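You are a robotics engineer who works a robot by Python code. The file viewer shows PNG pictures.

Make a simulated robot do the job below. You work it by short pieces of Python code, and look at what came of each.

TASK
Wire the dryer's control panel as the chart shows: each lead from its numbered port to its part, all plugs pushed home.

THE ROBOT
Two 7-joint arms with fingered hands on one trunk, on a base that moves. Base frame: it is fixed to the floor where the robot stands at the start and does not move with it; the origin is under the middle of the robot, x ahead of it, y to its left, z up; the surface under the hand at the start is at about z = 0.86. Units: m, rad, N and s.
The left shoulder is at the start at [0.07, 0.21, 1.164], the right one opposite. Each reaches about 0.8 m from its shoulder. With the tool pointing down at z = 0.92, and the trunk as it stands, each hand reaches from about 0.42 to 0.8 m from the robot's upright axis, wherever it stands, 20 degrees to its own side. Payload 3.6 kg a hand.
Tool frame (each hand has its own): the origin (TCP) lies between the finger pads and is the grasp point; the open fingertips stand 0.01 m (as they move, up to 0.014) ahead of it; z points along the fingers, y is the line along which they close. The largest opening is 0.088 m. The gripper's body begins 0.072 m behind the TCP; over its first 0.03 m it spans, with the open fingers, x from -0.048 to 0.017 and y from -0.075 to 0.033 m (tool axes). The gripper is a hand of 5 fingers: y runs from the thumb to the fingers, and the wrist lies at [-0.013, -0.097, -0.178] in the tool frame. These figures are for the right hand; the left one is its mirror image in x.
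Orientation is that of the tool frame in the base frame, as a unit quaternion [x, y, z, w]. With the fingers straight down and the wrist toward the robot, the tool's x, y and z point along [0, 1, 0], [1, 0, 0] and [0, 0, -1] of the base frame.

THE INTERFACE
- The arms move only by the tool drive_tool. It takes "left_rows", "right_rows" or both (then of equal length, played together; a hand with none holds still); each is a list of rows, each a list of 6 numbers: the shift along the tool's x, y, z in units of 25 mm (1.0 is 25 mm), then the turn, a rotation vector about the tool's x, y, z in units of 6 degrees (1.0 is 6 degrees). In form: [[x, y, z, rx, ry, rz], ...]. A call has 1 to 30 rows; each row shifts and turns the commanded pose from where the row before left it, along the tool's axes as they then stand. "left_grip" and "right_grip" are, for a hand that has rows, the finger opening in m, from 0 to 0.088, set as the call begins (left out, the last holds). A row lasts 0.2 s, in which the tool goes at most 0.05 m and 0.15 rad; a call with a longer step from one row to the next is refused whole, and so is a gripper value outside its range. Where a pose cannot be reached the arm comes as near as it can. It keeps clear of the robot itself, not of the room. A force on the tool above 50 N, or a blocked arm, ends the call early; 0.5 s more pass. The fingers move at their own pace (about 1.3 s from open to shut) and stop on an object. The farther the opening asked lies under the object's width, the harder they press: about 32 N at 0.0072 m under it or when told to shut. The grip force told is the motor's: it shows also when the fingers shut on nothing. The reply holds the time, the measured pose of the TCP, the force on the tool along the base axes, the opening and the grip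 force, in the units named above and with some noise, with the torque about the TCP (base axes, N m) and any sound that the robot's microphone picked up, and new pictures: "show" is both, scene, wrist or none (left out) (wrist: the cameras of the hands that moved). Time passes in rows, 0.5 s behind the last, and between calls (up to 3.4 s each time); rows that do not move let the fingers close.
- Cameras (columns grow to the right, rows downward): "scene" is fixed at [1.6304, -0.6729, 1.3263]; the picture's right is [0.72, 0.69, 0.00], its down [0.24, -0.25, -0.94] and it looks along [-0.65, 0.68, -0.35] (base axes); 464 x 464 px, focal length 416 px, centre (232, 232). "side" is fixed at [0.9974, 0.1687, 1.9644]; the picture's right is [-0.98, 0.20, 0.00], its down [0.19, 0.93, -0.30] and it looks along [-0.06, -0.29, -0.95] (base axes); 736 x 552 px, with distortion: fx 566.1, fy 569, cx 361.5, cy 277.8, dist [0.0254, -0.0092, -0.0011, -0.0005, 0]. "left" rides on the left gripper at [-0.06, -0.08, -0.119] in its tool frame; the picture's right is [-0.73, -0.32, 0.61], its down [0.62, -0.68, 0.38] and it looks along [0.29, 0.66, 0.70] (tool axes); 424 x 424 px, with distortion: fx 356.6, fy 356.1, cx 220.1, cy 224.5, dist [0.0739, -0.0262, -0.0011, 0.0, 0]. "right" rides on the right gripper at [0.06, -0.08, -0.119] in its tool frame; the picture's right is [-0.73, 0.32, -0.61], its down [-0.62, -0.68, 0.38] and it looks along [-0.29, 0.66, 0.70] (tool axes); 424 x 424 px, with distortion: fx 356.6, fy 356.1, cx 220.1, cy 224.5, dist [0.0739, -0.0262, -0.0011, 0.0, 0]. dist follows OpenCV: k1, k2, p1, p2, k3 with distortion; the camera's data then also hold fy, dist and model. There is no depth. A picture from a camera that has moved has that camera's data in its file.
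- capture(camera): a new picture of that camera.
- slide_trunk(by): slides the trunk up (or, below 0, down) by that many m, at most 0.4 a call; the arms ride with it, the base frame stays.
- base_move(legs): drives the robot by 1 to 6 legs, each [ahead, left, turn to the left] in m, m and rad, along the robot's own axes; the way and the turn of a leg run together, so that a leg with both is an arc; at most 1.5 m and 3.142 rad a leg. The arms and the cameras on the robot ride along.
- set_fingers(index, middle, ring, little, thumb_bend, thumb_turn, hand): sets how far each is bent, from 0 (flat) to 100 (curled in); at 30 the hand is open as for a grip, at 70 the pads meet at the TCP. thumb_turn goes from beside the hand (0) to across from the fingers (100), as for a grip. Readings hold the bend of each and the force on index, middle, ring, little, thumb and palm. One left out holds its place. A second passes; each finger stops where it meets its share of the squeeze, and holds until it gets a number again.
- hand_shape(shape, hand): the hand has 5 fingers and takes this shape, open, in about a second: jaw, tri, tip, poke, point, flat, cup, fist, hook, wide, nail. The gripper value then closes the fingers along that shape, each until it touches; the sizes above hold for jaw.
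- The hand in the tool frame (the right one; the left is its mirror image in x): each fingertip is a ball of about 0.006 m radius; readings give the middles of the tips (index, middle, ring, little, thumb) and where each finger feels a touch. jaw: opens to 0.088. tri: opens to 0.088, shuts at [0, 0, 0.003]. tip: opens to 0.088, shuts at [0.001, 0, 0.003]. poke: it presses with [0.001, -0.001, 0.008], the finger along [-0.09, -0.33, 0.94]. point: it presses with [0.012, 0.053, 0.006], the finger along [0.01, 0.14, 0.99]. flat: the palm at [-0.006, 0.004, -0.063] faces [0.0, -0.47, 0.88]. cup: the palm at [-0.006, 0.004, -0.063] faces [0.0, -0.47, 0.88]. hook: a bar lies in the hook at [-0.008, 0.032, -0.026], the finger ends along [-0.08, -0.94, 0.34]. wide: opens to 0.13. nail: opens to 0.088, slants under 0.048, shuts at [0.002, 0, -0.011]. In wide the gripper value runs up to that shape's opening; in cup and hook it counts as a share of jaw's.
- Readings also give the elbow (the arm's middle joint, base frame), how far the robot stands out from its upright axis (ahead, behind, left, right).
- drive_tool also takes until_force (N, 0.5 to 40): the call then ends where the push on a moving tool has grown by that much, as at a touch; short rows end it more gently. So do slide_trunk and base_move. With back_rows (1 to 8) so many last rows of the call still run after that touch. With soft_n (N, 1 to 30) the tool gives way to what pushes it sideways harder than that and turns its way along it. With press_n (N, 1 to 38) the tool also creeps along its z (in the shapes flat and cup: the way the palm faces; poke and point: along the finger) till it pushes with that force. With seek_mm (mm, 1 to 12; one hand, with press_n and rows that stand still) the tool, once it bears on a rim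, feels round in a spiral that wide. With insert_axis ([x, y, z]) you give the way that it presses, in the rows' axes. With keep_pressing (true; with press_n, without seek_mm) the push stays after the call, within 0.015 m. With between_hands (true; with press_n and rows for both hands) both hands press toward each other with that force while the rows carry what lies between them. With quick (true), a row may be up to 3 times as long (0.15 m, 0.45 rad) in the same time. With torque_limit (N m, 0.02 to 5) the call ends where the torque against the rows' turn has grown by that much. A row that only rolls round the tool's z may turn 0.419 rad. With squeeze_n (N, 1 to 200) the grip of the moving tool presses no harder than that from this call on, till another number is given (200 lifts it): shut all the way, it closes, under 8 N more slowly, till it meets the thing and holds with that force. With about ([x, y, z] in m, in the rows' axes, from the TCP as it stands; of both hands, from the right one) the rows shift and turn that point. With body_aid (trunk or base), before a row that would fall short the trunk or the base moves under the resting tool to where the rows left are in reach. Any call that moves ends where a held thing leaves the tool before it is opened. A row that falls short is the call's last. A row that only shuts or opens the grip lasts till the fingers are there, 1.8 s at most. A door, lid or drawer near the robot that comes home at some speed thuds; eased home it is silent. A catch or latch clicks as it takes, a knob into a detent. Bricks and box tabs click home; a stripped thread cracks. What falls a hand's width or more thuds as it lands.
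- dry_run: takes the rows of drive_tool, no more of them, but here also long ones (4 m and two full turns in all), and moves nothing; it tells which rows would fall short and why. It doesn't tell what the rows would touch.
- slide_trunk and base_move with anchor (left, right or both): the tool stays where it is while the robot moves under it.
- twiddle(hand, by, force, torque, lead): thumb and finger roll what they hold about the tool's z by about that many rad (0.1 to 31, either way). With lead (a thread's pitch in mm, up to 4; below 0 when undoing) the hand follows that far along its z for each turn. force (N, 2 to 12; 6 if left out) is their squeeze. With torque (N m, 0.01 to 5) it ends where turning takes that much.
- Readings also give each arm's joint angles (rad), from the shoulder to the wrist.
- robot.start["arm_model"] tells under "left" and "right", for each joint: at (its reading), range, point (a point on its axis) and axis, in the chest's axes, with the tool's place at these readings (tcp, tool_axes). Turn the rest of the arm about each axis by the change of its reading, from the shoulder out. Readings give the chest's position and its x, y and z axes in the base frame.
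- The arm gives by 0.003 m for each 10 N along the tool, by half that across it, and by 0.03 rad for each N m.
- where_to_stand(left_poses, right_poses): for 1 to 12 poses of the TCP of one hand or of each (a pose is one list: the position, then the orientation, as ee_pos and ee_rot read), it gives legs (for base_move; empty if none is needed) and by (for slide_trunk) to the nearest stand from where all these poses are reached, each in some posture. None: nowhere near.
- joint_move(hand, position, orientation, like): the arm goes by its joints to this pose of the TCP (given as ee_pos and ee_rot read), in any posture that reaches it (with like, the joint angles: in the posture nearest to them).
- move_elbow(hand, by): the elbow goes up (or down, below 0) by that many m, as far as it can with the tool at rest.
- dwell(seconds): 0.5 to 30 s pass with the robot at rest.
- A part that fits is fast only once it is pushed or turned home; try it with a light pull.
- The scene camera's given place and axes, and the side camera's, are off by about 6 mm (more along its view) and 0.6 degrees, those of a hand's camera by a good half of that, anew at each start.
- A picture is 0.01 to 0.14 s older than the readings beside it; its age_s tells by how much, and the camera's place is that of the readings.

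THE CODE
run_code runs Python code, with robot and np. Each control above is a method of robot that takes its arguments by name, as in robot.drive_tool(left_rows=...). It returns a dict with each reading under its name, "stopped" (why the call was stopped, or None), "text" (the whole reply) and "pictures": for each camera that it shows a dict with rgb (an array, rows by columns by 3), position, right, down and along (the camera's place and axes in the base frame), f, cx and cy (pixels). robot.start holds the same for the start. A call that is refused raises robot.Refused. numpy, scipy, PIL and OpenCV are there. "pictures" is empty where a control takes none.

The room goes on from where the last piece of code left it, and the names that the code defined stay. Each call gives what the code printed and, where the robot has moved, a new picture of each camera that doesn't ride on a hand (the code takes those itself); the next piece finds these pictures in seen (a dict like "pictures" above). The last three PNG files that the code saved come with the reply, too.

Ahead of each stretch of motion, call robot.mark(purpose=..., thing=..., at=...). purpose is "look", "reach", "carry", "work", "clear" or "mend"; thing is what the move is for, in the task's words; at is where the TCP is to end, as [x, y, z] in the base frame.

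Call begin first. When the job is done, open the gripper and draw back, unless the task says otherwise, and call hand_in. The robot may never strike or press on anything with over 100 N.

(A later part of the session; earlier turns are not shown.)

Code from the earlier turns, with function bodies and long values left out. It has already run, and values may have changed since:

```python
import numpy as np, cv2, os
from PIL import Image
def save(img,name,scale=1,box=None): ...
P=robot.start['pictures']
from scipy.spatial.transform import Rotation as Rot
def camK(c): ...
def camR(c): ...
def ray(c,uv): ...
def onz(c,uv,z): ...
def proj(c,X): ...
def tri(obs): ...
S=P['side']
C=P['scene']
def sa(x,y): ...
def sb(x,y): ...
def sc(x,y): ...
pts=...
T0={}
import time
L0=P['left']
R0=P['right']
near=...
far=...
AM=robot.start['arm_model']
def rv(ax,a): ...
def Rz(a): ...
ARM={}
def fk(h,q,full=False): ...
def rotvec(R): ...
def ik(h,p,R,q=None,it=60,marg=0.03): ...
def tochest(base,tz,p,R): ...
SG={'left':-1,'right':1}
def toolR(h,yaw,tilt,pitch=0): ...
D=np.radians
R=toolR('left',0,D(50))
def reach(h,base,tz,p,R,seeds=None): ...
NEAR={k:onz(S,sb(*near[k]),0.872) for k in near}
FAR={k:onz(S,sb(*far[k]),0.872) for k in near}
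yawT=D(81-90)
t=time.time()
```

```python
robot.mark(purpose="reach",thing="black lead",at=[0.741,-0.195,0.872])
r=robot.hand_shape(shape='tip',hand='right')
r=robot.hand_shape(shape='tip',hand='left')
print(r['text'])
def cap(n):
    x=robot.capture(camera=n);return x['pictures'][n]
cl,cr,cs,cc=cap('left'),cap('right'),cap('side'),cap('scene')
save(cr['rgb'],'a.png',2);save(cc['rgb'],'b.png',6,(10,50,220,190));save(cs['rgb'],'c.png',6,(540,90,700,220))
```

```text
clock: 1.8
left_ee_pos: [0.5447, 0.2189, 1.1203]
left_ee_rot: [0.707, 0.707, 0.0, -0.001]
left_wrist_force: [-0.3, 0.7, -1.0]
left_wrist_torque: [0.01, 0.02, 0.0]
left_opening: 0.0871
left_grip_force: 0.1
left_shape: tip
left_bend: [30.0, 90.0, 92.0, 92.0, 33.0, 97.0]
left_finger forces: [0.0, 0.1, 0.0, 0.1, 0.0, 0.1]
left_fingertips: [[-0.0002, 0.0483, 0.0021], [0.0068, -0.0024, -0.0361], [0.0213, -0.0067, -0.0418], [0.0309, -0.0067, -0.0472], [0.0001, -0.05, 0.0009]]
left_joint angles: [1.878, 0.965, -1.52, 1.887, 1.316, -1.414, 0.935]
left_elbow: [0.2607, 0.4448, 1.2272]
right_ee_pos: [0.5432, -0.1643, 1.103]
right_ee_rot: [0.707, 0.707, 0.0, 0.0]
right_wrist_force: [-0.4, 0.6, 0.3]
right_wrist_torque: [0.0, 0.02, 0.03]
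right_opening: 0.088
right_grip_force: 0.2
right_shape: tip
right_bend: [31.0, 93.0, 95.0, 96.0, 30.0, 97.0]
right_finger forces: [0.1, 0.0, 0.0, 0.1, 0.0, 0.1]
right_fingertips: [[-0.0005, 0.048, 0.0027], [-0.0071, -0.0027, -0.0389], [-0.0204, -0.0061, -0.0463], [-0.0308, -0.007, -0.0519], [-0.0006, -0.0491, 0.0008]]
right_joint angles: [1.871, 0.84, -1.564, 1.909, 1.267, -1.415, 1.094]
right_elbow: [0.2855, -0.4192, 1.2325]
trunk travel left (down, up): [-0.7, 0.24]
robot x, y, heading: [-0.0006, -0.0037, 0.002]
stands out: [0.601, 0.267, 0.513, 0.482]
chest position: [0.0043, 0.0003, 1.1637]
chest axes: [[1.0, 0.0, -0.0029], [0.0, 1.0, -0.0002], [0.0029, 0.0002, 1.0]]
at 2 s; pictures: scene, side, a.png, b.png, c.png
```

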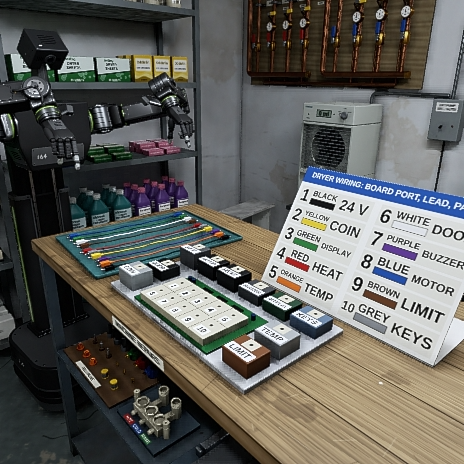

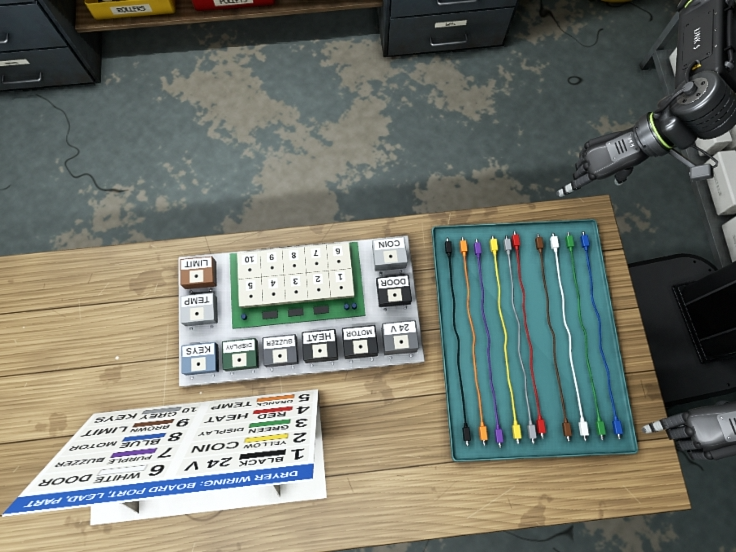

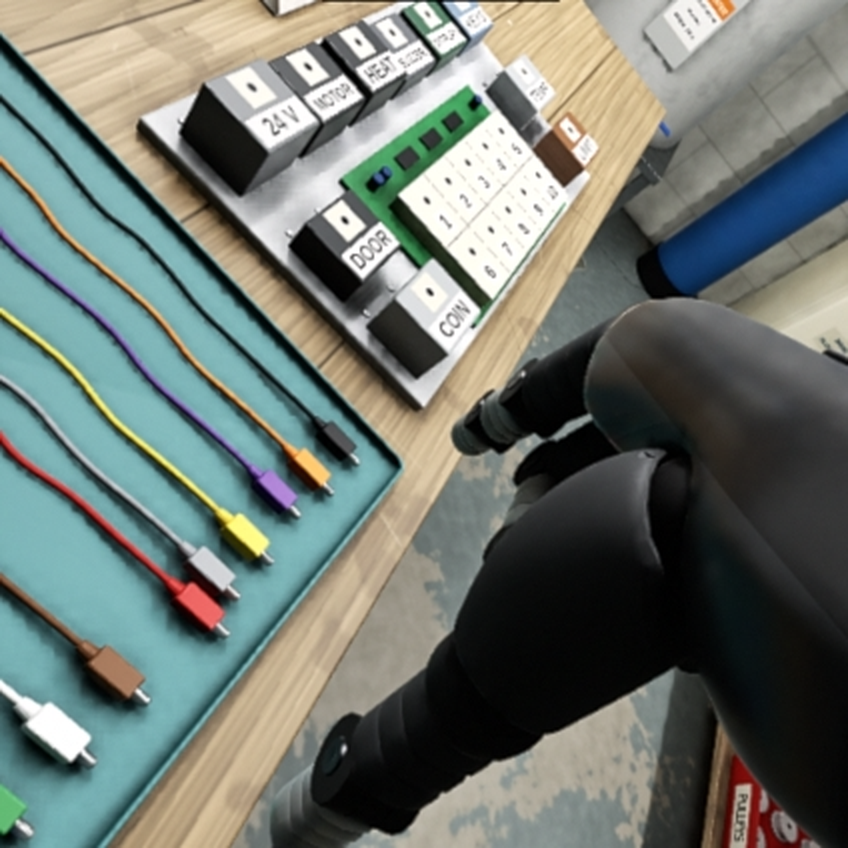

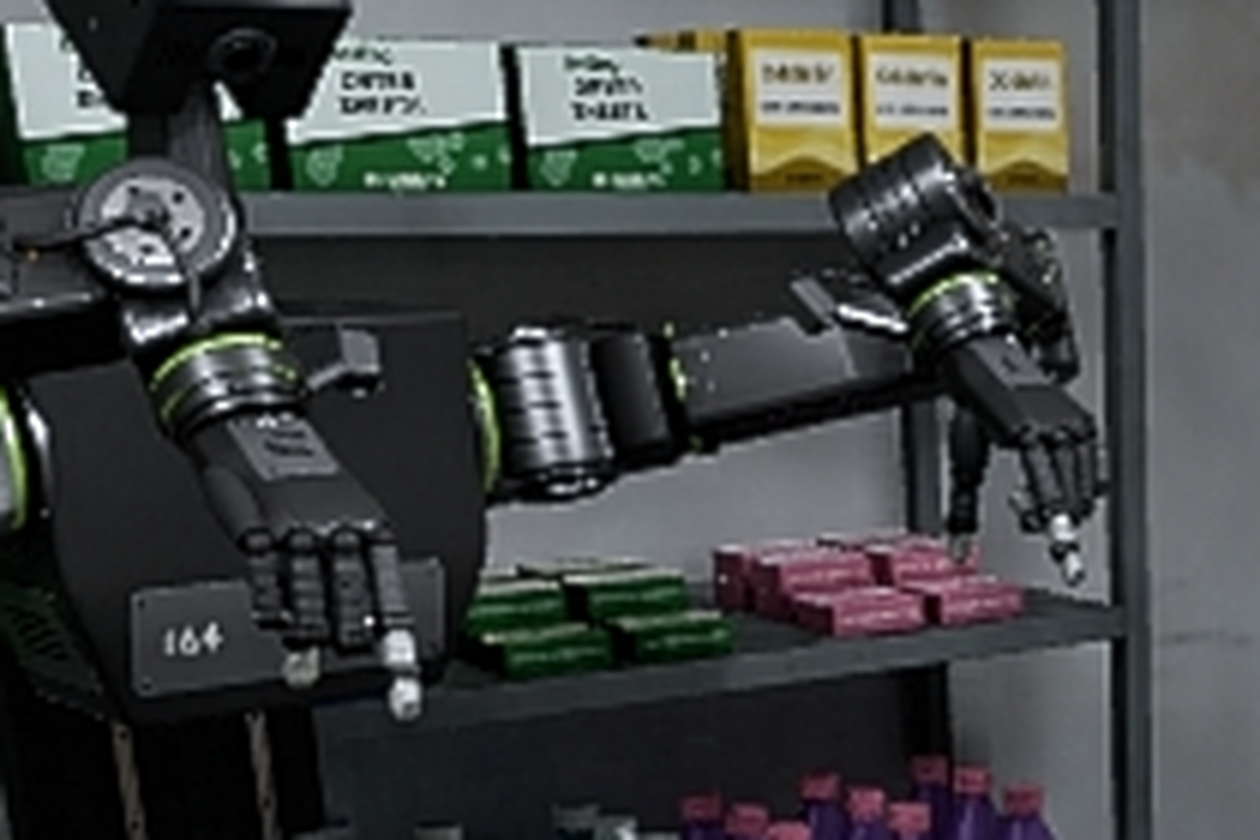

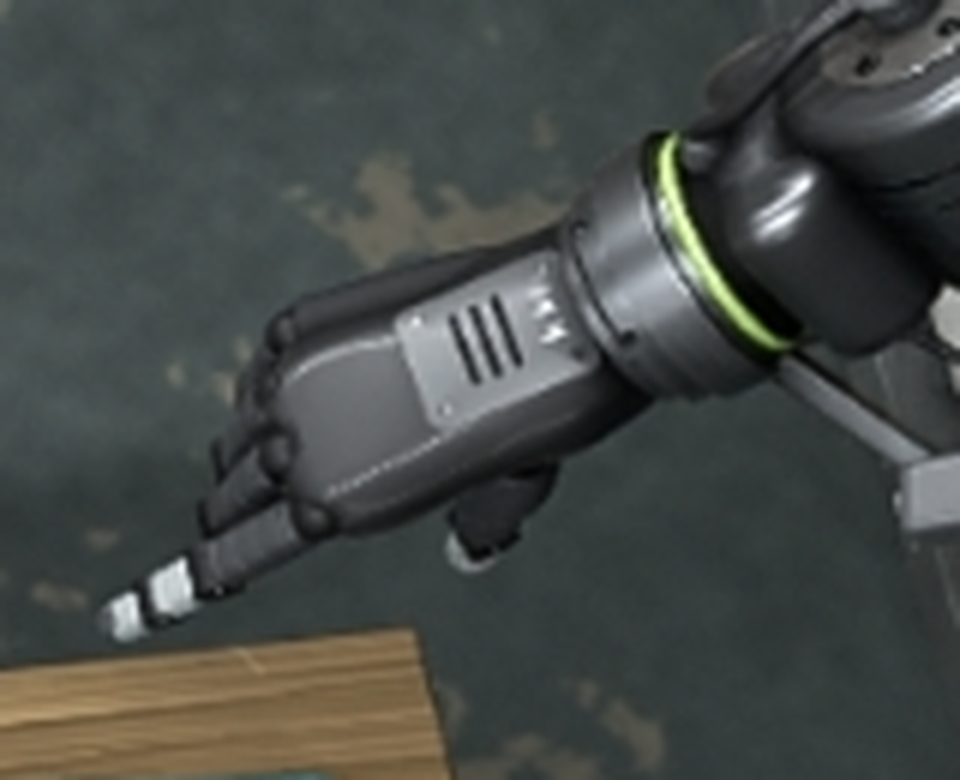

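```python
TH=D(-5.5)
def edge_y(x): return -0.2418-0.096*(x-0.372)
def stand(x,d,dh=0):
    return np.array([x-np.sin(-TH)*d,edge_y(x)-np.cos(TH)*d,np.pi/2+TH+dh])
def pickR(h,end,tilt):
    # y inward across the lead
    yaw=yawT if h=='left' else yawT+np.pi
    return toolR(h,yaw,tilt if end=='far' else -tilt)
print(pickR('left','far',D(50))[:,2],pickR('right','far',D(50))[:,2],pickR('right','near',D(38))[:,2],pickR('left','near',D(38))[:,2])
SEEDS=[np.array([1.87,0.9,-1.5,1.9,1.3,-1.3,1.0]),np.array([0.8,0.5,-0.8,1.5,0.5,-0.5,0.5]),np.array([1.2,0.6,-1.2,0.8,1.2,-1.0,-0.5]),np.array([1.2,0.6,-1.2,1.5,1.2,-1.0,-1.5])]
k='yellow'
t=time.time()
for hf,hn in(('left','right'),('right','left')):
  for d in (0.30,0.34):
    for dx in (-0.1,0,0.1):
      for dh in (0,D(-15)*(1 if hf=='left' else -1)):
        s=f'{hf} d{d} dx{dx} dh{np.degrees(dh):.0f}: '
        for tz in (-0.1,0,0.1):
            b=stand(NEAR[k][0]+dx,d,dh)
            q1,e1=reach(hf,b,tz,FAR[k],pickR(hf,'far',D(50)),SEEDS);q2,e2=reach(hn,b,tz,NEAR[k],pickR(hn,'near',D(38)),SEEDS)
            s+=f' | {e1:.3f} {e2:.3f}'
        print(s)
print(time.time()-t)
```

```text
[ 0.1198  0.7566 -0.6428] [ 0.1198  0.7566 -0.6428] [-0.0963 -0.6081 -0.788 ] [-0.0963 -0.6081 -0.788 ]
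left d0.3 dx-0.1 dh0:  | 0.007 0.000 | 0.033 0.000 | 0.072 0.000
left d0.3 dx-0.1 dh-15:  | 0.000 0.000 | 0.000 0.000 | 0.008 0.000
left d0.3 dx0 dh0:  | 0.000 0.000 | 0.000 0.000 | 0.047 0.000
left d0.3 dx0 dh-15:  | 0.000 0.000 | 0.000 0.000 | 0.000 0.000
left d0.3 dx0.1 dh0:  | 0.000 0.000 | 0.000 0.000 | 0.027 0.000
left d0.3 dx0.1 dh-15:  | 0.000 0.000 | 0.000 0.000 | 0.000 0.002
left d0.34 dx-0.1 dh0:  | 0.062 0.000 | 0.087 0.000 | 0.114 0.000
left d0.34 dx-0.1 dh-15:  | 0.000 0.000 | 0.007 0.000 | 0.057 0.000
left d0.34 dx0 dh0:  | 0.020 0.000 | 0.046 0.000 | 0.098 0.000
left d0.34 dx0 dh-15:  | 0.000 0.000 | 0.000 0.000 | 0.023 0.001
left d0.34 dx0.1 dh0:  | 0.006 0.000 | 0.030 0.000 | 0.076 0.000
left d0.34 dx0.1 dh-15:  | 0.000 0.000 | 0.000 0.003 | 0.011 0.026
right d0.3 dx-0.1 dh0:  | 0.000 0.000 | 0.000 0.000 | 0.012 0.000
right d0.3 dx-0.1 dh15:  | 0.000 0.000 | 0.000 0.000 | 0.000 0.008
right d0.3 dx0 dh0:  | 0.000 0.000 | 0.000 0.000 | 0.026 0.000
right d0.3 dx0 dh15:  | 0.000 0.000 | 0.000 0.000 | 0.000 0.000
right d0.3 dx0.1 dh0:  | 0.000 0.000 | 0.011 0.000 | 0.059 0.000
right d0.3 dx0.1 dh15:  | 0.000 0.000 | 0.000 0.000 | 0.000 0.000
right d0.34 dx-0.1 dh0:  | 0.000 0.000 | 0.013 0.000 | 0.067 0.000
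right d0.34 dx-0.1 dh15:  | 0.000 0.007 | 0.000 0.011 | 0.002 0.033
right d0.34 dx0 dh0:  | 0.004 0.000 | 0.028 0.000 | 0.074 0.000
right d0.34 dx0 dh15:  | 0.000 0.004 | 0.000 0.000 | 0.007 0.012
right d0.34 dx0.1 dh0:  | 0.037 0.000 | 0.064 0.000 | 0.098 0.000
right d0.34 dx0.1 dh15:  | 0.000 0.014 | 0.000 0.005 | 0.035 0.012
6.112368106842041
at 2 s; pictures: none, as the robot has not moved
```

```python
ims=[cap('scene')['rgb'].astype(float) for _ in range(6)]
m=np.mean(ims,0)
g=(np.clip(m/255*1.8,0,1)**0.6*255)
im=cv2.resize(g[230:464,0:240].astype(np.uint8),None,fx=5,fy=5,interpolation=cv2.INTER_CUBIC)
def draw(im,c,Xs,col,ox,oy,s,closed=True):
    p=(proj(c,np.array(Xs))-[ox,oy]+.5)*s-.5
    cv2.polylines(im,[np.round(p*16).astype(np.int32)],closed,col,1,cv2.LINE_AA,4)
for z,col in((0.0,(255,0,0)),(0.25,(255,255,0))):
    draw(im,C,[(0.267,0.24,z),(0.267,-0.24,z),(-0.267,-0.24,z),(-0.267,0.24,z)],col,0,230,5)
draw(im,C,[(0.372,-0.242,0.86),(0.372,-0.242,0),(1.2,edge_y(1.2),0)],(0,255,255),0,230,5,False)
save(im,'a.png')
for hf,hn in(('left','right'),('right','left')):
    ps={hf+'_poses':[list(FAR['black'])+list(Rot.from_matrix(pickR(hf,'far',D(50))).as_quat())],hn+'_poses':[list(NEAR['black'])+list(Rot.from_matrix(pickR(hn,'near',D(38))).as_quat())]}
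    ps={k:[[float(x) for x in p] for p in v] for k,v in ps.items()}
    print(robot.where_to_stand(**ps)['text'])
```

```text
legs: [[0.525, -0.525, 0.0], [0.0, 0.0, 1.047]]
by: -0.1
legs: [[0.525, -0.525, 0.0], [0.0, 0.0, 1.571]]
by: 0.0
at 2 s; pictures: scene, side, a.png
```

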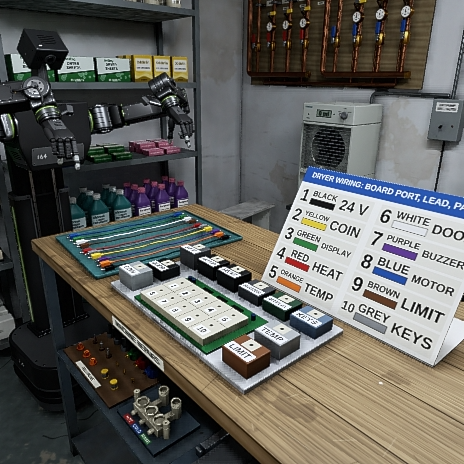

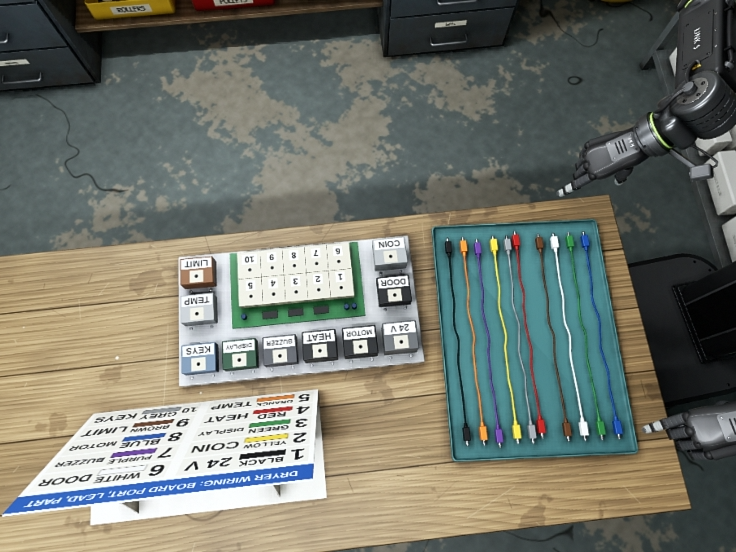

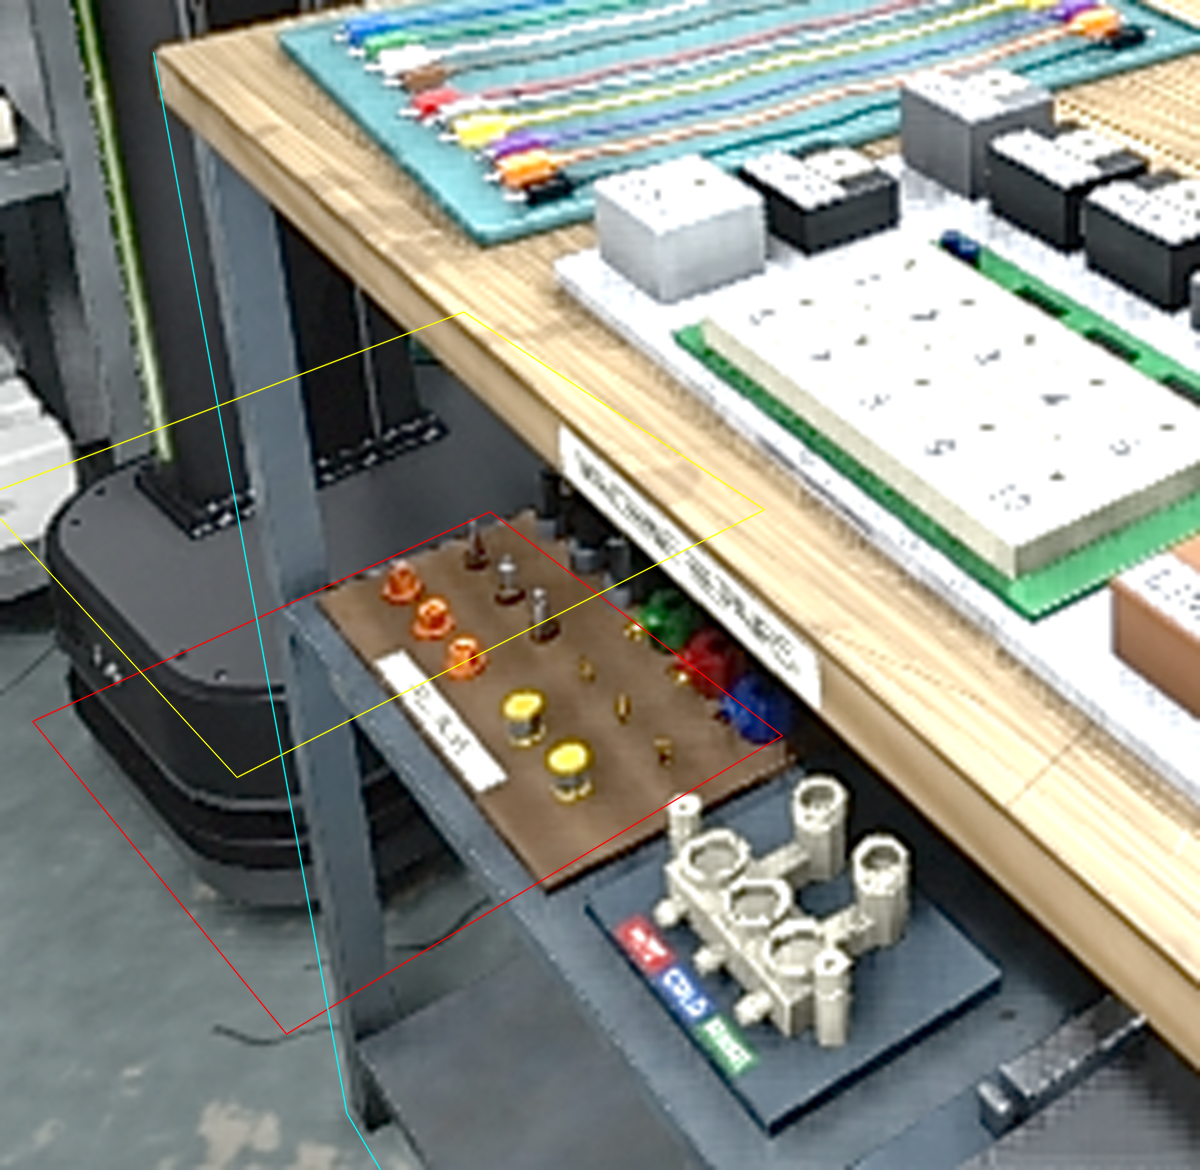

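```python
def margin(h,q):
    A=ARM[h];return np.minimum(q-A['lo'],A['hi']-q)
def bestq(h,base,tz,p,R,seeds=SEEDS):
    pc,Rc=tochest(base,tz,p,R);best=None
    for mg in (0.25,0.03):
        for s in seeds:
            q,e=ik(h,pc,Rc,s,it=40,marg=mg)
            if e<1e-3: return q,mg
    return q,-e
PU=D(-6.15)
def insR(h,yawin,tilt):
    # yawin: 0 -> tool y toward the back of the table, 90 -> inward along the panel
    yaw=PU+np.pi/2+SG[h]*yawin
    return toolR(h,yaw,tilt)
t=time.time()
up=np.array([0,0,0.016])
for port,part,hp,hq in(('1','24V','right','left'),('8','MOTOR','right','left'),('6','DOOR','right','left'),('3','DISPLAY','left','right')):
  print(port,part)
  for d in (0.34,0.42):
    for dx in (-0.1,0,0.1):
      b=stand(T0[port][0]+dx,d,0)
      s=f' d{d} dx{dx}: port '
      for yi in (45,70,90,110): s+=f'{bestq(hp,b,0,T0[port]+up,insR(hp,D(yi),D(52)))[1]:6.2f}'
      s+='  part '
      for yi in (-20,0,30,60,90): s+=f'{bestq(hq,b,0,T0[part]+up,insR(hq,D(yi),D(-40)))[1]:6.2f}'
      print(s)
print(time.time()-t)
```

```text
1 24V
 d0.34 dx-0.1: port   0.03  0.03  0.25  0.25  part   0.25  0.25  0.25 -0.01 -0.08
 d0.34 dx0: port   0.03  0.03  0.25  0.25  part   0.25  0.25  0.25 -0.02 -0.08
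 d0.34 dx0.1: port   0.03  0.25  0.25  0.25  part   0.25  0.25  0.25 -0.04 -0.10
 d0.42 dx-0.1: port   0.03  0.25  0.25  0.25  part   0.25  0.25 -0.01 -0.08 -0.13
 d0.42 dx0: port   0.03  0.25  0.25  0.25  part   0.25  0.25 -0.01 -0.08 -0.13
 d0.42 dx0.1: port   0.03  0.25  0.25  0.25  part   0.25  0.25 -0.03 -0.09 -0.15
8 MOTOR
 d0.34 dx-0.1: port   0.03  0.03  0.03  0.03  part   0.25  0.25  0.25 -0.01 -0.08
 d0.34 dx0: port   0.03  0.03  0.03  0.25  part   0.25  0.25  0.25 -0.02 -0.08
 d0.34 dx0.1: port  -0.01  0.03  0.25  0.25  part   0.25  0.25  0.25 -0.04 -0.10
 d0.42 dx-0.1: port   0.03  0.25  0.25  0.25  part   0.25  0.25 -0.01 -0.08 -0.13
 d0.42 dx0: port   0.03  0.25  0.25  0.25  part   0.25  0.25 -0.01 -0.08 -0.13
 d0.42 dx0.1: port   0.03  0.25  0.25  0.25  part   0.25  0.25 -0.03 -0.09 -0.15
6 DOOR
 d0.34 dx-0.1: port   0.03  0.03  0.03  0.03  part   0.25  0.25  0.25  0.25 -0.02
 d0.34 dx0: port   0.03  0.03  0.03  0.25  part   0.25  0.25  0.25  0.25 -0.03
 d0.34 dx0.1: port  -0.01  0.03  0.25  0.25  part   0.25  0.25  0.25  0.03 -0.05
 d0.42 dx-0.1: port   0.03  0.25  0.25  0.25  part   0.25  0.25  0.25 -0.00 -0.07
 d0.42 dx0: port   0.03  0.25  0.25  0.25  part   0.25  0.25  0.25 -0.01 -0.07
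 d0.42 dx0.1: port   0.03  0.25  0.25  0.25  part   0.25  0.25  0.25 -0.03 -0.09
3 DISPLAY
 d0.34 dx-0.1: port   0.03  0.25  0.25  0.25  part   0.25  0.25  0.25 -0.03 -0.09
 d0.34 dx0: port   0.03  0.25  0.25  0.25  part   0.25  0.25  0.25 -0.01 -0.08
 d0.34 dx0.1: port   0.03  0.03  0.25  0.25  part   0.25  0.25  0.25 -0.01 -0.07
 d0.42 dx-0.1: port   0.03  0.25  0.25  0.25  part   0.25  0.25 -0.03 -0.08 -0.14
 d0.42 dx0: port   0.03  0.25  0.25  0.25  part   0.25  0.25 -0.01 -0.07 -0.13
 d0.42 dx0.1: port   0.03  0.25  0.25  0.25  part   0.25  0.25 -0.01 -0.08 -0.13
13.485805988311768
at 2 s; pictures: none, as the robot has not moved
```

```python
for d in (0.32,0.34):
  for dx in (0,0.05,0.1):
    for dh in (-12,-18,-24):
      b=stand(NEAR['black'][0]+dx,d,D(dh));s=f'd{d} dx{dx} dh{dh}: '
      for tz in (-0.06,0,):
        q1,e1=bestq('left',b,tz,FAR['black'],pickR('left','far',D(50)));q2,e2=bestq('right',b,tz,NEAR['black'],pickR('right','near',D(-38)*-1))
        s+=f' | far {e1:.2f} q4={q1[3]:.2f} q6={q1[5]:.2f}; near {e2:.2f} q4={q2[3]:.2f} q6={q2[5]:.2f}'
      print(s)
x=robot.capture(camera='side');print(x.keys())
```

```text
d0.32 dx0 dh-12:  | far 0.25 q4=0.98 q6=-0.34; near 0.25 q4=1.28 q6=-1.16 | far 0.25 q4=0.84 q6=0.23; near 0.25 q4=1.18 q6=-1.16
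d0.32 dx0 dh-18:  | far 0.25 q4=1.14 q6=-0.25; near 0.03 q4=1.13 q6=-1.38 | far 0.25 q4=1.03 q6=0.16; near 0.03 q4=1.01 q6=-1.37
d0.32 dx0 dh-24:  | far 0.25 q4=1.28 q6=-0.18; near 0.03 q4=0.95 q6=-1.38 | far 0.25 q4=1.17 q6=0.11; near 0.03 q4=0.81 q6=-1.38
d0.32 dx0.05 dh-12:  | far 0.25 q4=1.04 q6=-0.39; near 0.25 q4=1.18 q6=-1.16 | far 0.25 q4=0.91 q6=0.28; near 0.25 q4=1.08 q6=-1.16
d0.32 dx0.05 dh-18:  | far 0.25 q4=1.19 q6=-0.31; near 0.03 q4=1.02 q6=-1.37 | far 0.25 q4=1.07 q6=0.21; near 0.03 q4=0.89 q6=-1.35
d0.32 dx0.05 dh-24:  | far 0.25 q4=1.31 q6=-0.26; near 0.03 q4=0.81 q6=-1.38 | far 0.25 q4=1.20 q6=0.17; near -0.00 q4=0.68 q6=-1.38
d0.32 dx0.1 dh-12:  | far 0.25 q4=1.06 q6=-0.45; near 0.25 q4=1.05 q6=-1.16 | far 0.25 q4=0.93 q6=0.34; near 0.03 q4=0.92 q6=-1.28
d0.32 dx0.1 dh-18:  | far 0.25 q4=1.20 q6=-0.39; near 0.03 q4=0.85 q6=-1.37 | far 0.25 q4=1.08 q6=0.29; near 0.03 q4=0.69 q6=-1.36
d0.32 dx0.1 dh-24:  | far 0.25 q4=1.31 q6=-0.34; near -0.02 q4=0.86 q6=-1.38 | far 0.25 q4=1.20 q6=0.25; near -0.03 q4=0.82 q6=-1.38
d0.34 dx0 dh-12:  | far 0.25 q4=0.79 q6=-0.45; near 0.03 q4=1.15 q6=-1.38 | far 0.25 q4=0.60 q6=0.35; near 0.03 q4=1.04 q6=-1.35
d0.34 dx0 dh-18:  | far 0.25 q4=0.99 q6=-0.35; near 0.03 q4=0.97 q6=-1.38 | far 0.25 q4=0.85 q6=0.24; near 0.03 q4=0.84 q6=-1.38
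d0.34 dx0 dh-24:  | far 0.25 q4=1.15 q6=-0.28; near -0.00 q4=0.77 q6=-1.38 | far 0.25 q4=1.03 q6=0.18; near -0.00 q4=0.61 q6=-1.38
d0.34 dx0.05 dh-12:  | far 0.25 q4=0.86 q6=-0.48; near 0.03 q4=1.05 q6=-1.36 | far 0.25 q4=0.69 q6=0.38; near 0.03 q4=0.92 q6=-1.34
d0.34 dx0.05 dh-18:  | far 0.25 q4=1.04 q6=-0.40; near 0.03 q4=0.84 q6=-1.38 | far 0.25 q4=0.91 q6=0.29; near 0.03 q4=0.69 q6=-1.38
d0.34 dx0.05 dh-24:  | far 0.25 q4=1.18 q6=-0.33; near -0.01 q4=0.71 q6=-1.38 | far 0.25 q4=1.06 q6=0.24; near -0.02 q4=0.65 q6=-1.38
d0.34 dx0.1 dh-12:  | far 0.25 q4=0.88 q6=-0.54; near 0.03 q4=0.88 q6=-1.36 | far 0.25 q4=0.72 q6=0.45; near 0.03 q4=0.74 q6=-1.34
d0.34 dx0.1 dh-18:  | far 0.25 q4=1.05 q6=-0.47; near -0.00 q4=0.68 q6=-1.38 | far 0.25 q4=0.92 q6=0.37; near -0.01 q4=0.64 q6=-1.38
d0.34 dx0.1 dh-24:  | far 0.25 q4=1.18 q6=-0.41; near -0.03 q4=0.82 q6=-1.38 | far 0.25 q4=1.06 q6=0.32; near -0.04 q4=0.79 q6=-1.38
dict_keys(['stopped', 'text', 'taken', 'pictures'])
at 2 s; pictures: none, as the robot has not moved
```

```python
from scipy.ndimage import gaussian_filter1d
ST={'r':r}
def upd(r): ST['r']=r;return r
def pose(h):
    r=ST['r'];return np.array(r[h+'_ee_pos'],float),Rot.from_quat(r[h+'_ee_rot']).as_matrix()
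def basep():
    r=ST['r'];ax=np.array(r['chest axes']);c=np.array(r['chest position']);hd=np.arctan2(ax[0][1],ax[0][0])
    return np.array([c[0]-0.0043*np.cos(hd),c[1]-0.0043*np.sin(hd),hd]),c[2]-1.1637
def brief(r=None,hs=('left','right')):
    r=r or ST['r']
    print('t',r['clock'],'stopped:',r['stopped'],'| base',np.round(basep()[0],4),round(basep()[1],3),'odo',r['robot x, y, heading'])
    for h in hs:
        print(' ',h,'p',np.array(r[h+'_ee_pos']),'F',r[h+'_wrist_force'],'T',r[h+'_wrist_torque'],'open',r[h+'_opening'],'grip',r[h+'_grip_force'],'tips',r[h+'_fingertips'][0],r[h+'_fingertips'][4],'ff',r[h+'_finger forces'],'q',np.round(r[h+'_joint angles'],2))
    known=('clock','left_','right_','trunk','robot x','stands','chest')
    for l in r['text'].split('\n'):
        if not l.startswith(known) or any(k in l for k in('mean','touch')): print('   >',l)
def leg_to(b0,b1):
    d=Rz(-b0[2])[:2,:2]@(np.array(b1[:2])-np.array(b0[:2]));th=(b1[2]-b0[2]+np.pi)%(2*np.pi)-np.pi
    if abs(th)>1e-6:
        V=np.array([[np.sin(th),-(1-np.cos(th))],[1-np.cos(th),np.sin(th)]])/th;d=np.linalg.solve(V,d)
    return [float(d[0]),float(d[1]),float(th)]
def leg_end(b,l,f=1):
    th=l[2]*f;d=np.array(l[:2])*f
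    if abs(th)>1e-6: d=np.array([[np.sin(th),-(1-np.cos(th))],[1-np.cos(th),np.sin(th)]])/th@d
    return np.r_[b[:2]+Rz(b[2])[:2,:2]@d,b[2]+th]
b0=basep()[0];bt=stand(NEAR['black'][0]+0.02,0.335,D(-12))
l1=[0.04,-0.22,0];b1=leg_end(b0,l1);l2=[0,-0.42*bt[2],float(bt[2])];b2=leg_end(b1,l2);l3=leg_to(b2,bt)
print(b1,b2,bt,l3)
robot.mark(purpose="reach",thing="black lead",at=[float(x) for x in NEAR['black']])
r=upd(robot.base_move(legs=[l1,[float(x) for x in l2],l3]));brief();print(r['text'])
```

```text
[ 0.04   -0.2197  0.    ] [ 0.3337 -0.6203  1.2654] [ 0.729  -0.6126  1.2654] [0.1261603652911906, -0.37468888082563345, 0.0]
t 9.2 stopped: None | base [ 0.7359 -0.6182  1.2722] 0.001 odo [0.7348, -0.6162, 1.275]
  left p [ 0.6864 -0.0316  1.1214] F [-0.3, -0.4, -0.4] T [-0.01, 0.05, 0.0] open 0.0878 grip 0.1 tips [-0.0008, 0.0487, 0.002] [0.0001, -0.05, 0.0009] ff [0.0, 0.1, 0.0, 0.0, 0.1, 0.0] q [ 1.88  0.96 -1.52  1.88  1.31 -1.41  0.94]
  right p [ 1.0531 -0.1453  1.1022] F [0.0, -0.1, 0.5] T [-0.04, 0.05, -0.03] open 0.088 grip 0.1 tips [-0.0005, 0.048, 0.0027] [-0.0006, -0.0491, 0.0008] ff [0.1, 0.1, 0.0, 0.0, 0.0, 0.1] q [ 1.87  0.84 -1.56  1.91  1.27 -1.41  1.09]
   > cut short: leg 2
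clock: 9.2
left_ee_pos: [0.6864, -0.0316, 1.1214]
left_ee_rot: [0.148, 0.989, -0.002, 0.0]
left_wrist_force: [-0.3, -0.4, -0.4]
left_wrist_torque: [-0.01, 0.05, 0.0]
left_opening: 0.0878
left_grip_force: 0.1
left_shape: tip
left_bend: [30.0, 93.0, 95.0, 96.0, 30.0, 97.0]
left_finger forces: [0.0, 0.1, 0.0, 0.0, 0.1, 0.0]
left_fingertips: [[-0.0008, 0.0487, 0.002], [0.0065, -0.0034, -0.0383], [0.021, -0.006, -0.0463], [0.0312, -0.0069, -0.0517], [0.0001, -0.05, 0.0009]]
left_joint angles: [1.878, 0.965, -1.522, 1.885, 1.314, -1.414, 0.935]
left_elbow: [0.3841, -0.2376, 1.2274]
right_ee_pos: [1.0531, -0.1453, 1.1022]
right_ee_rot: [0.148, 0.989, -0.002, 0.0]
right_wrist_force: [0.0, -0.1, 0.5]
right_wrist_torque: [-0.04, 0.05, -0.03]
right_opening: 0.088
right_grip_force: 0.1
right_shape: tip
right_bend: [31.0, 93.0, 95.0, 96.0, 30.0, 97.0]
right_finger forces: [0.1, 0.1, 0.0, 0.0, 0.0, 0.1]
right_fingertips: [[-0.0005, 0.048, 0.0027], [-0.0071, -0.0027, -0.0389], [-0.0204, -0.0061, -0.0463], [-0.0308, -0.007, -0.0519], [-0.0006, -0.0491, 0.0008]]
right_joint angles: [1.871, 0.84, -1.564, 1.909, 1.267, -1.414, 1.093]
right_elbow: [1.2208, -0.4686, 1.2294]
trunk travel left (down, up): [-0.7, 0.24]
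robot x, y, heading: [0.7348, -0.6162, 1.275]
stands out: [0.602, 0.267, 0.512, 0.483]
chest position: [0.7372, -0.6141, 1.1645]
chest axes: [[0.2942, 0.9557, -0.0032], [-0.9558, 0.2942, 0.0004], [0.0013, 0.0029, 1.0]]
cut short: leg 2
at 9 s; pictures: scene, side
```

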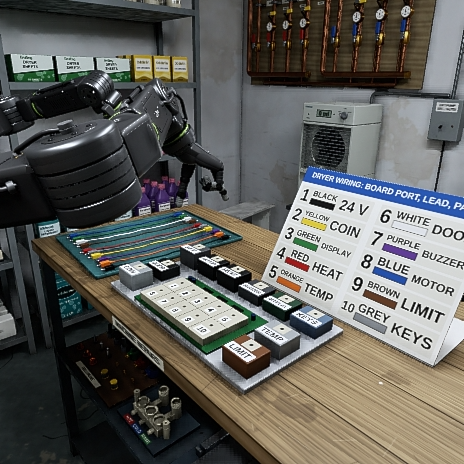

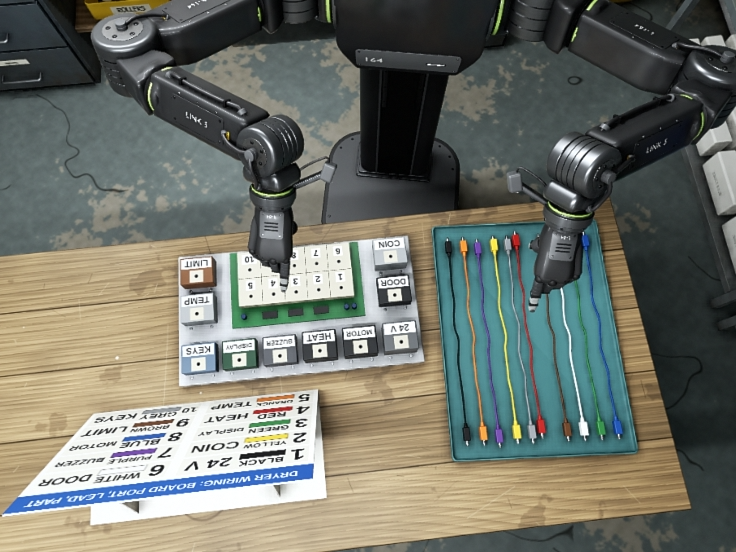

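```python
def capn(n,k=4):
    cs=[cap(n) for _ in range(k)];c=dict(cs[-1]);c['name']=n
    c['rgb']=np.mean([x['rgb'].astype(np.float32) for x in cs],0)
    for a in('position','right','down','along'): c[a]=np.mean([x[a] for x in cs],0)
    c['sd']=np.std([x['position'] for x in cs],0);return c
SHOTS=[]
for n,c in P.items():
    c=dict(c);c['name']=n;c['rgb']=c['rgb'].astype(np.float32);SHOTS.append(c)
cl,cr=capn('left'),capn('right');SHOTS+= [cl,cr]
print(cl['sd'],cr['sd'])
def show(c,name,s=2,box=None,marks=None,polys=None,gamma=1):
    g=np.clip(c['rgb'],0,255)
    if gamma!=1:g=255*(g/255)**gamma
    H,W=g.shape[:2]
    x0,y0,x1,y1=[int(v) for v in (box or (0,0,W,H))];x0=max(x0,0);y0=max(y0,0);x1=min(x1,W);y1=min(y1,H)
    im=cv2.resize(g[y0:y1,x0:x1].astype(np.uint8),None,fx=s,fy=s,interpolation=cv2.INTER_CUBIC)
    f=lambda p:(np.array(p,float)-[x0,y0]+.5)*s-.5
    for m in (marks or []):
        p=f(m[0]);col=m[1] if len(m)>1 else (255,0,0)
        if np.all(np.abs(p)<5000): cv2.drawMarker(im,(int(round(p[0])),int(round(p[1]))),col,cv2.MARKER_CROSS,9,1)
    for pl,col in (polys or []):
        cv2.polylines(im,[np.round(np.clip(f(pl),-5000,5000)*16).astype(np.int32)],False,col,1,cv2.LINE_AA,4)
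    if name: Image.fromarray(im).save(name)
    return im
HK=[k for k in T0 if not k.startswith('pc')]
show(cr,'a.png',2.5,marks=[(proj(cr,T0[k]),) for k in HK]);show(cl,'b.png',2.5,marks=[(proj(cl,FAR[k]),) for k in FAR])
```

```text
[0. 0. 0.] [0. 0. 0.]
at 9 s; pictures: a.png, b.png
```

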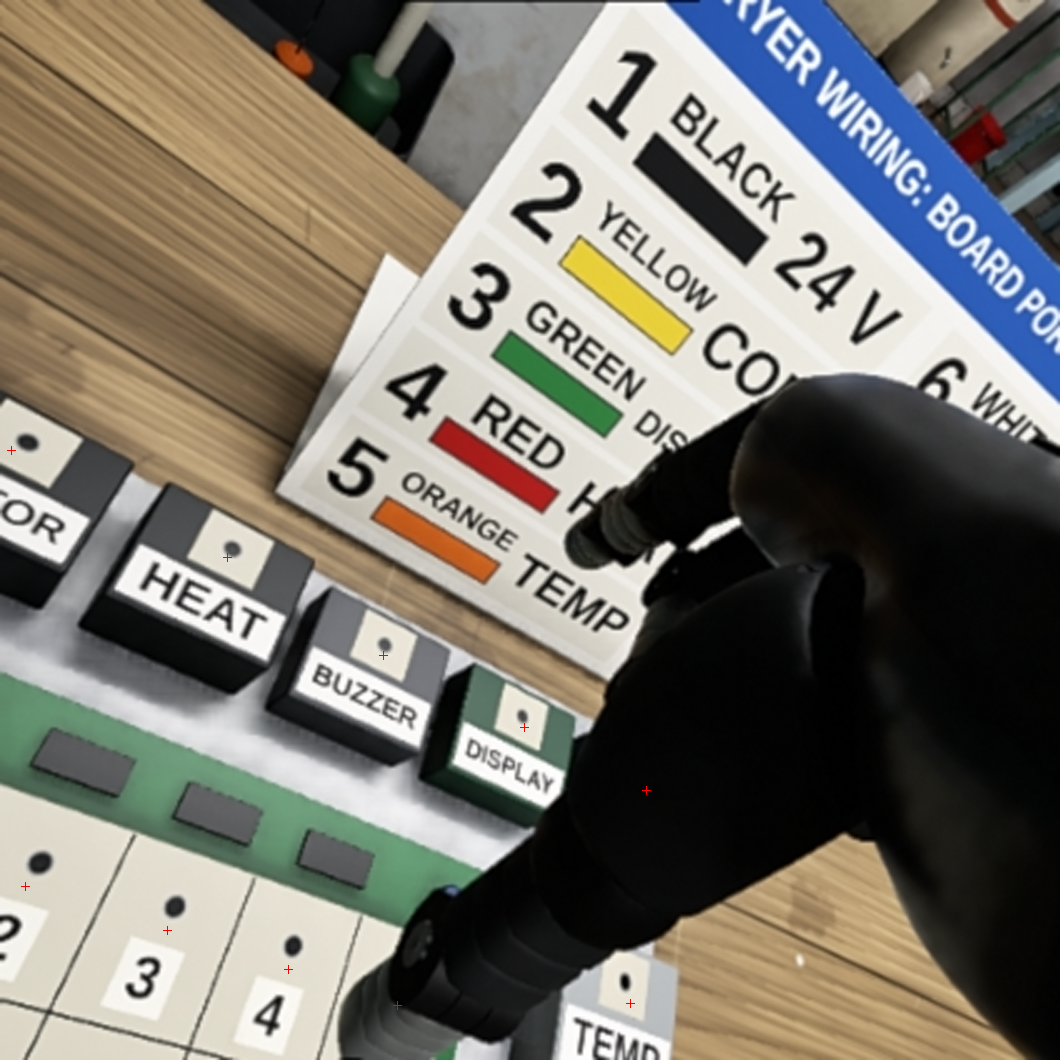

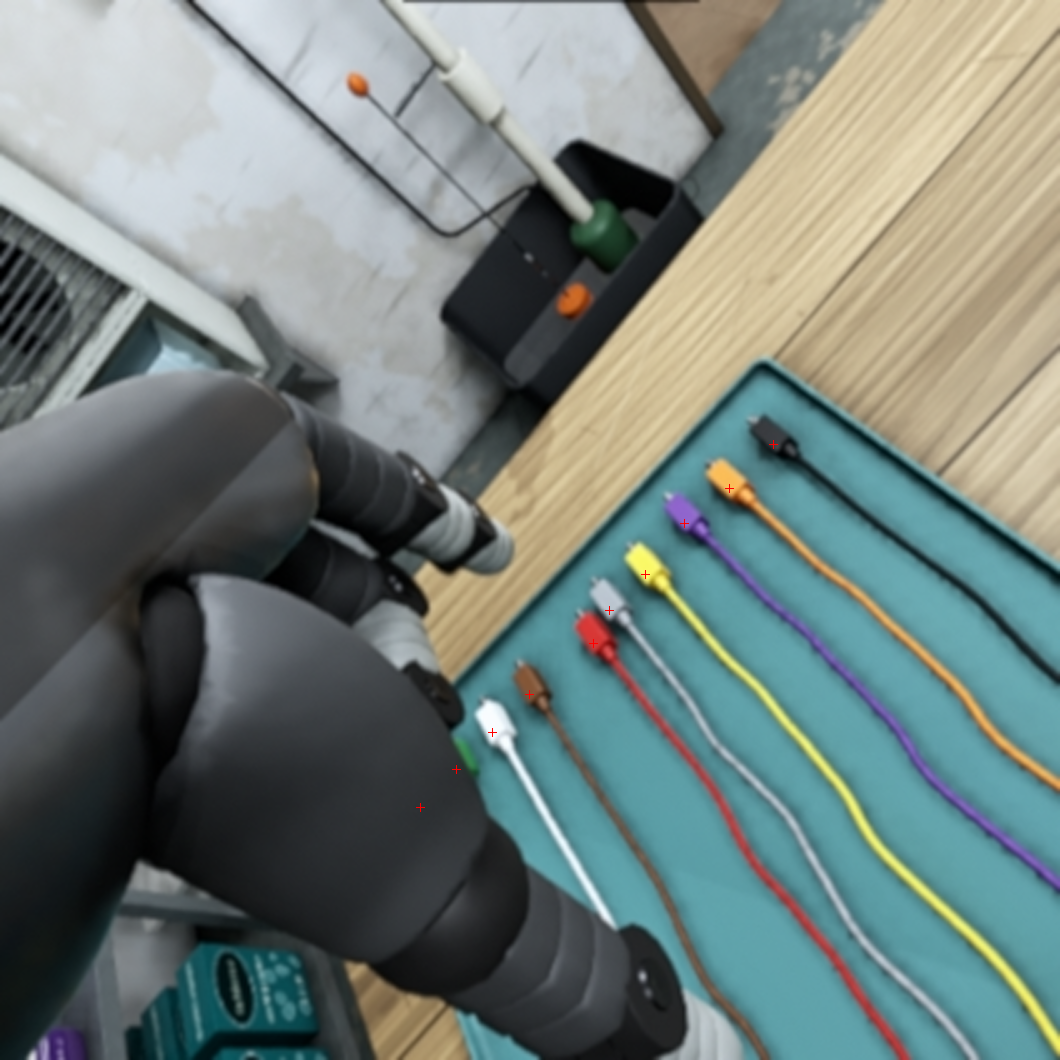

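```python
a=cap('right')['rgb'].astype(float);b=cap('right')['rgb'].astype(float);print('noise between captures',np.std(a-b))
CAL={n:np.zeros(6) for n in('left','right','side','scene')}
def cor(c,x=None):
    x=CAL[c['name']] if x is None else x
    R=camR(c);d=dict(c);d['position']=np.array(c['position'])+R@x[:3];R2=R@cv2.Rodrigues(np.array(x[3:],float))[0]
    d['right'],d['down'],d['along']=R2.T;return d
def blob(c,uv,rad,rs=None):
    g=c['rgb'].mean(2);H,W=g.shape;u,v=uv
    if rs:
        s=cv2.GaussianBlur(g,(0,0),rad*0.6)-cv2.GaussianBlur(g,(0,0),rad*1.6)
        yy,xx=np.mgrid[:H,:W];s=np.where((xx-u)**2+(yy-v)**2<=rs*rs,s,1e9);v,u=np.unravel_index(np.argmin(s),s.shape)
    for _ in range(4):
        R=rad*1.0+2.5;x0=int(max(0,u-R-3));x1=int(min(W,u+R+4));y0=int(max(0,v-R-3));y1=int(min(H,v+R+4))
        yy,xx=np.mgrid[y0:y1,x0:x1];p=g[y0:y1,x0:x1];d=np.hypot(xx-u,yy-v)
        if not (d<=R).any(): return None
        bg=np.percentile(p[d<=R+1],80);mn=p[d<=R].min()
        w=np.clip((bg-p)/(bg-mn+1e-6)-0.25,0,0.5)*(d<=R)
        if w.sum()<1e-6:return None
        u=(w*xx).sum()/w.sum();v=(w*yy).sum()/w.sum()
    return np.array([u,v])
print([ (i,s['name']) for i,s in enumerate(SHOTS)])
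OBS=[]  # (shot index,key,uv,sigma)
for k,(a,b) in pts.items():
    if k.startswith('pc'):continue
    OBS.append((3,k,blob(SHOTS[3],sa(*a),1.3),0.25));OBS.append((0,k,np.array(sc(*b)),0.5))
for k,p in {'MOTOR':(28,442),'HEAT':(232,549),'BUZZER':(385,645),'DISPLAY':(522,717),'2':(40,862),'3':(175,907),'4':(293,946),'TEMP':(625,982)}.items():
    OBS.append((5,k,blob(SHOTS[5],(np.array(p)+.5)/2.5-.5,4.5),0.4))
for k,p in {'24V':(252,87),'MOTOR':(307,66),'HEAT':(360,43),'BUZZER':(393,33),'DISPLAY':(430,15),'DOOR':(344,219),'COIN':(430,292),'LIMIT':(570,130),'TEMP':(524,73),'1':(427,201),'2':(449,181),'3':(468,163),'4':(485,146),'5':(501,131),'6':(472,252),'7':(491,229),'8':(509,209),'9':(524,191),'10':(538,174)}.items():
    OBS.append((1,k,blob(SHOTS[1],(np.array(p)+.5)/2-.5,1.8,rs=1.5),0.4))
show(SHOTS[1],'a.png',5,(100,0,310,170),marks=[(o[2],) for o in OBS if o[0]==1])
show(SHOTS[0],'b.png',5,(110,230,340,380),marks=[(o[2],) for o in OBS if o[0]==0])
```

```text
noise between captures 1.3817507387252843
[(0, 'scene'), (1, 'right'), (2, 'left'), (3, 'side'), (4, 'left'), (5, 'right')]
at 9 s; pictures: a.png, b.png
```

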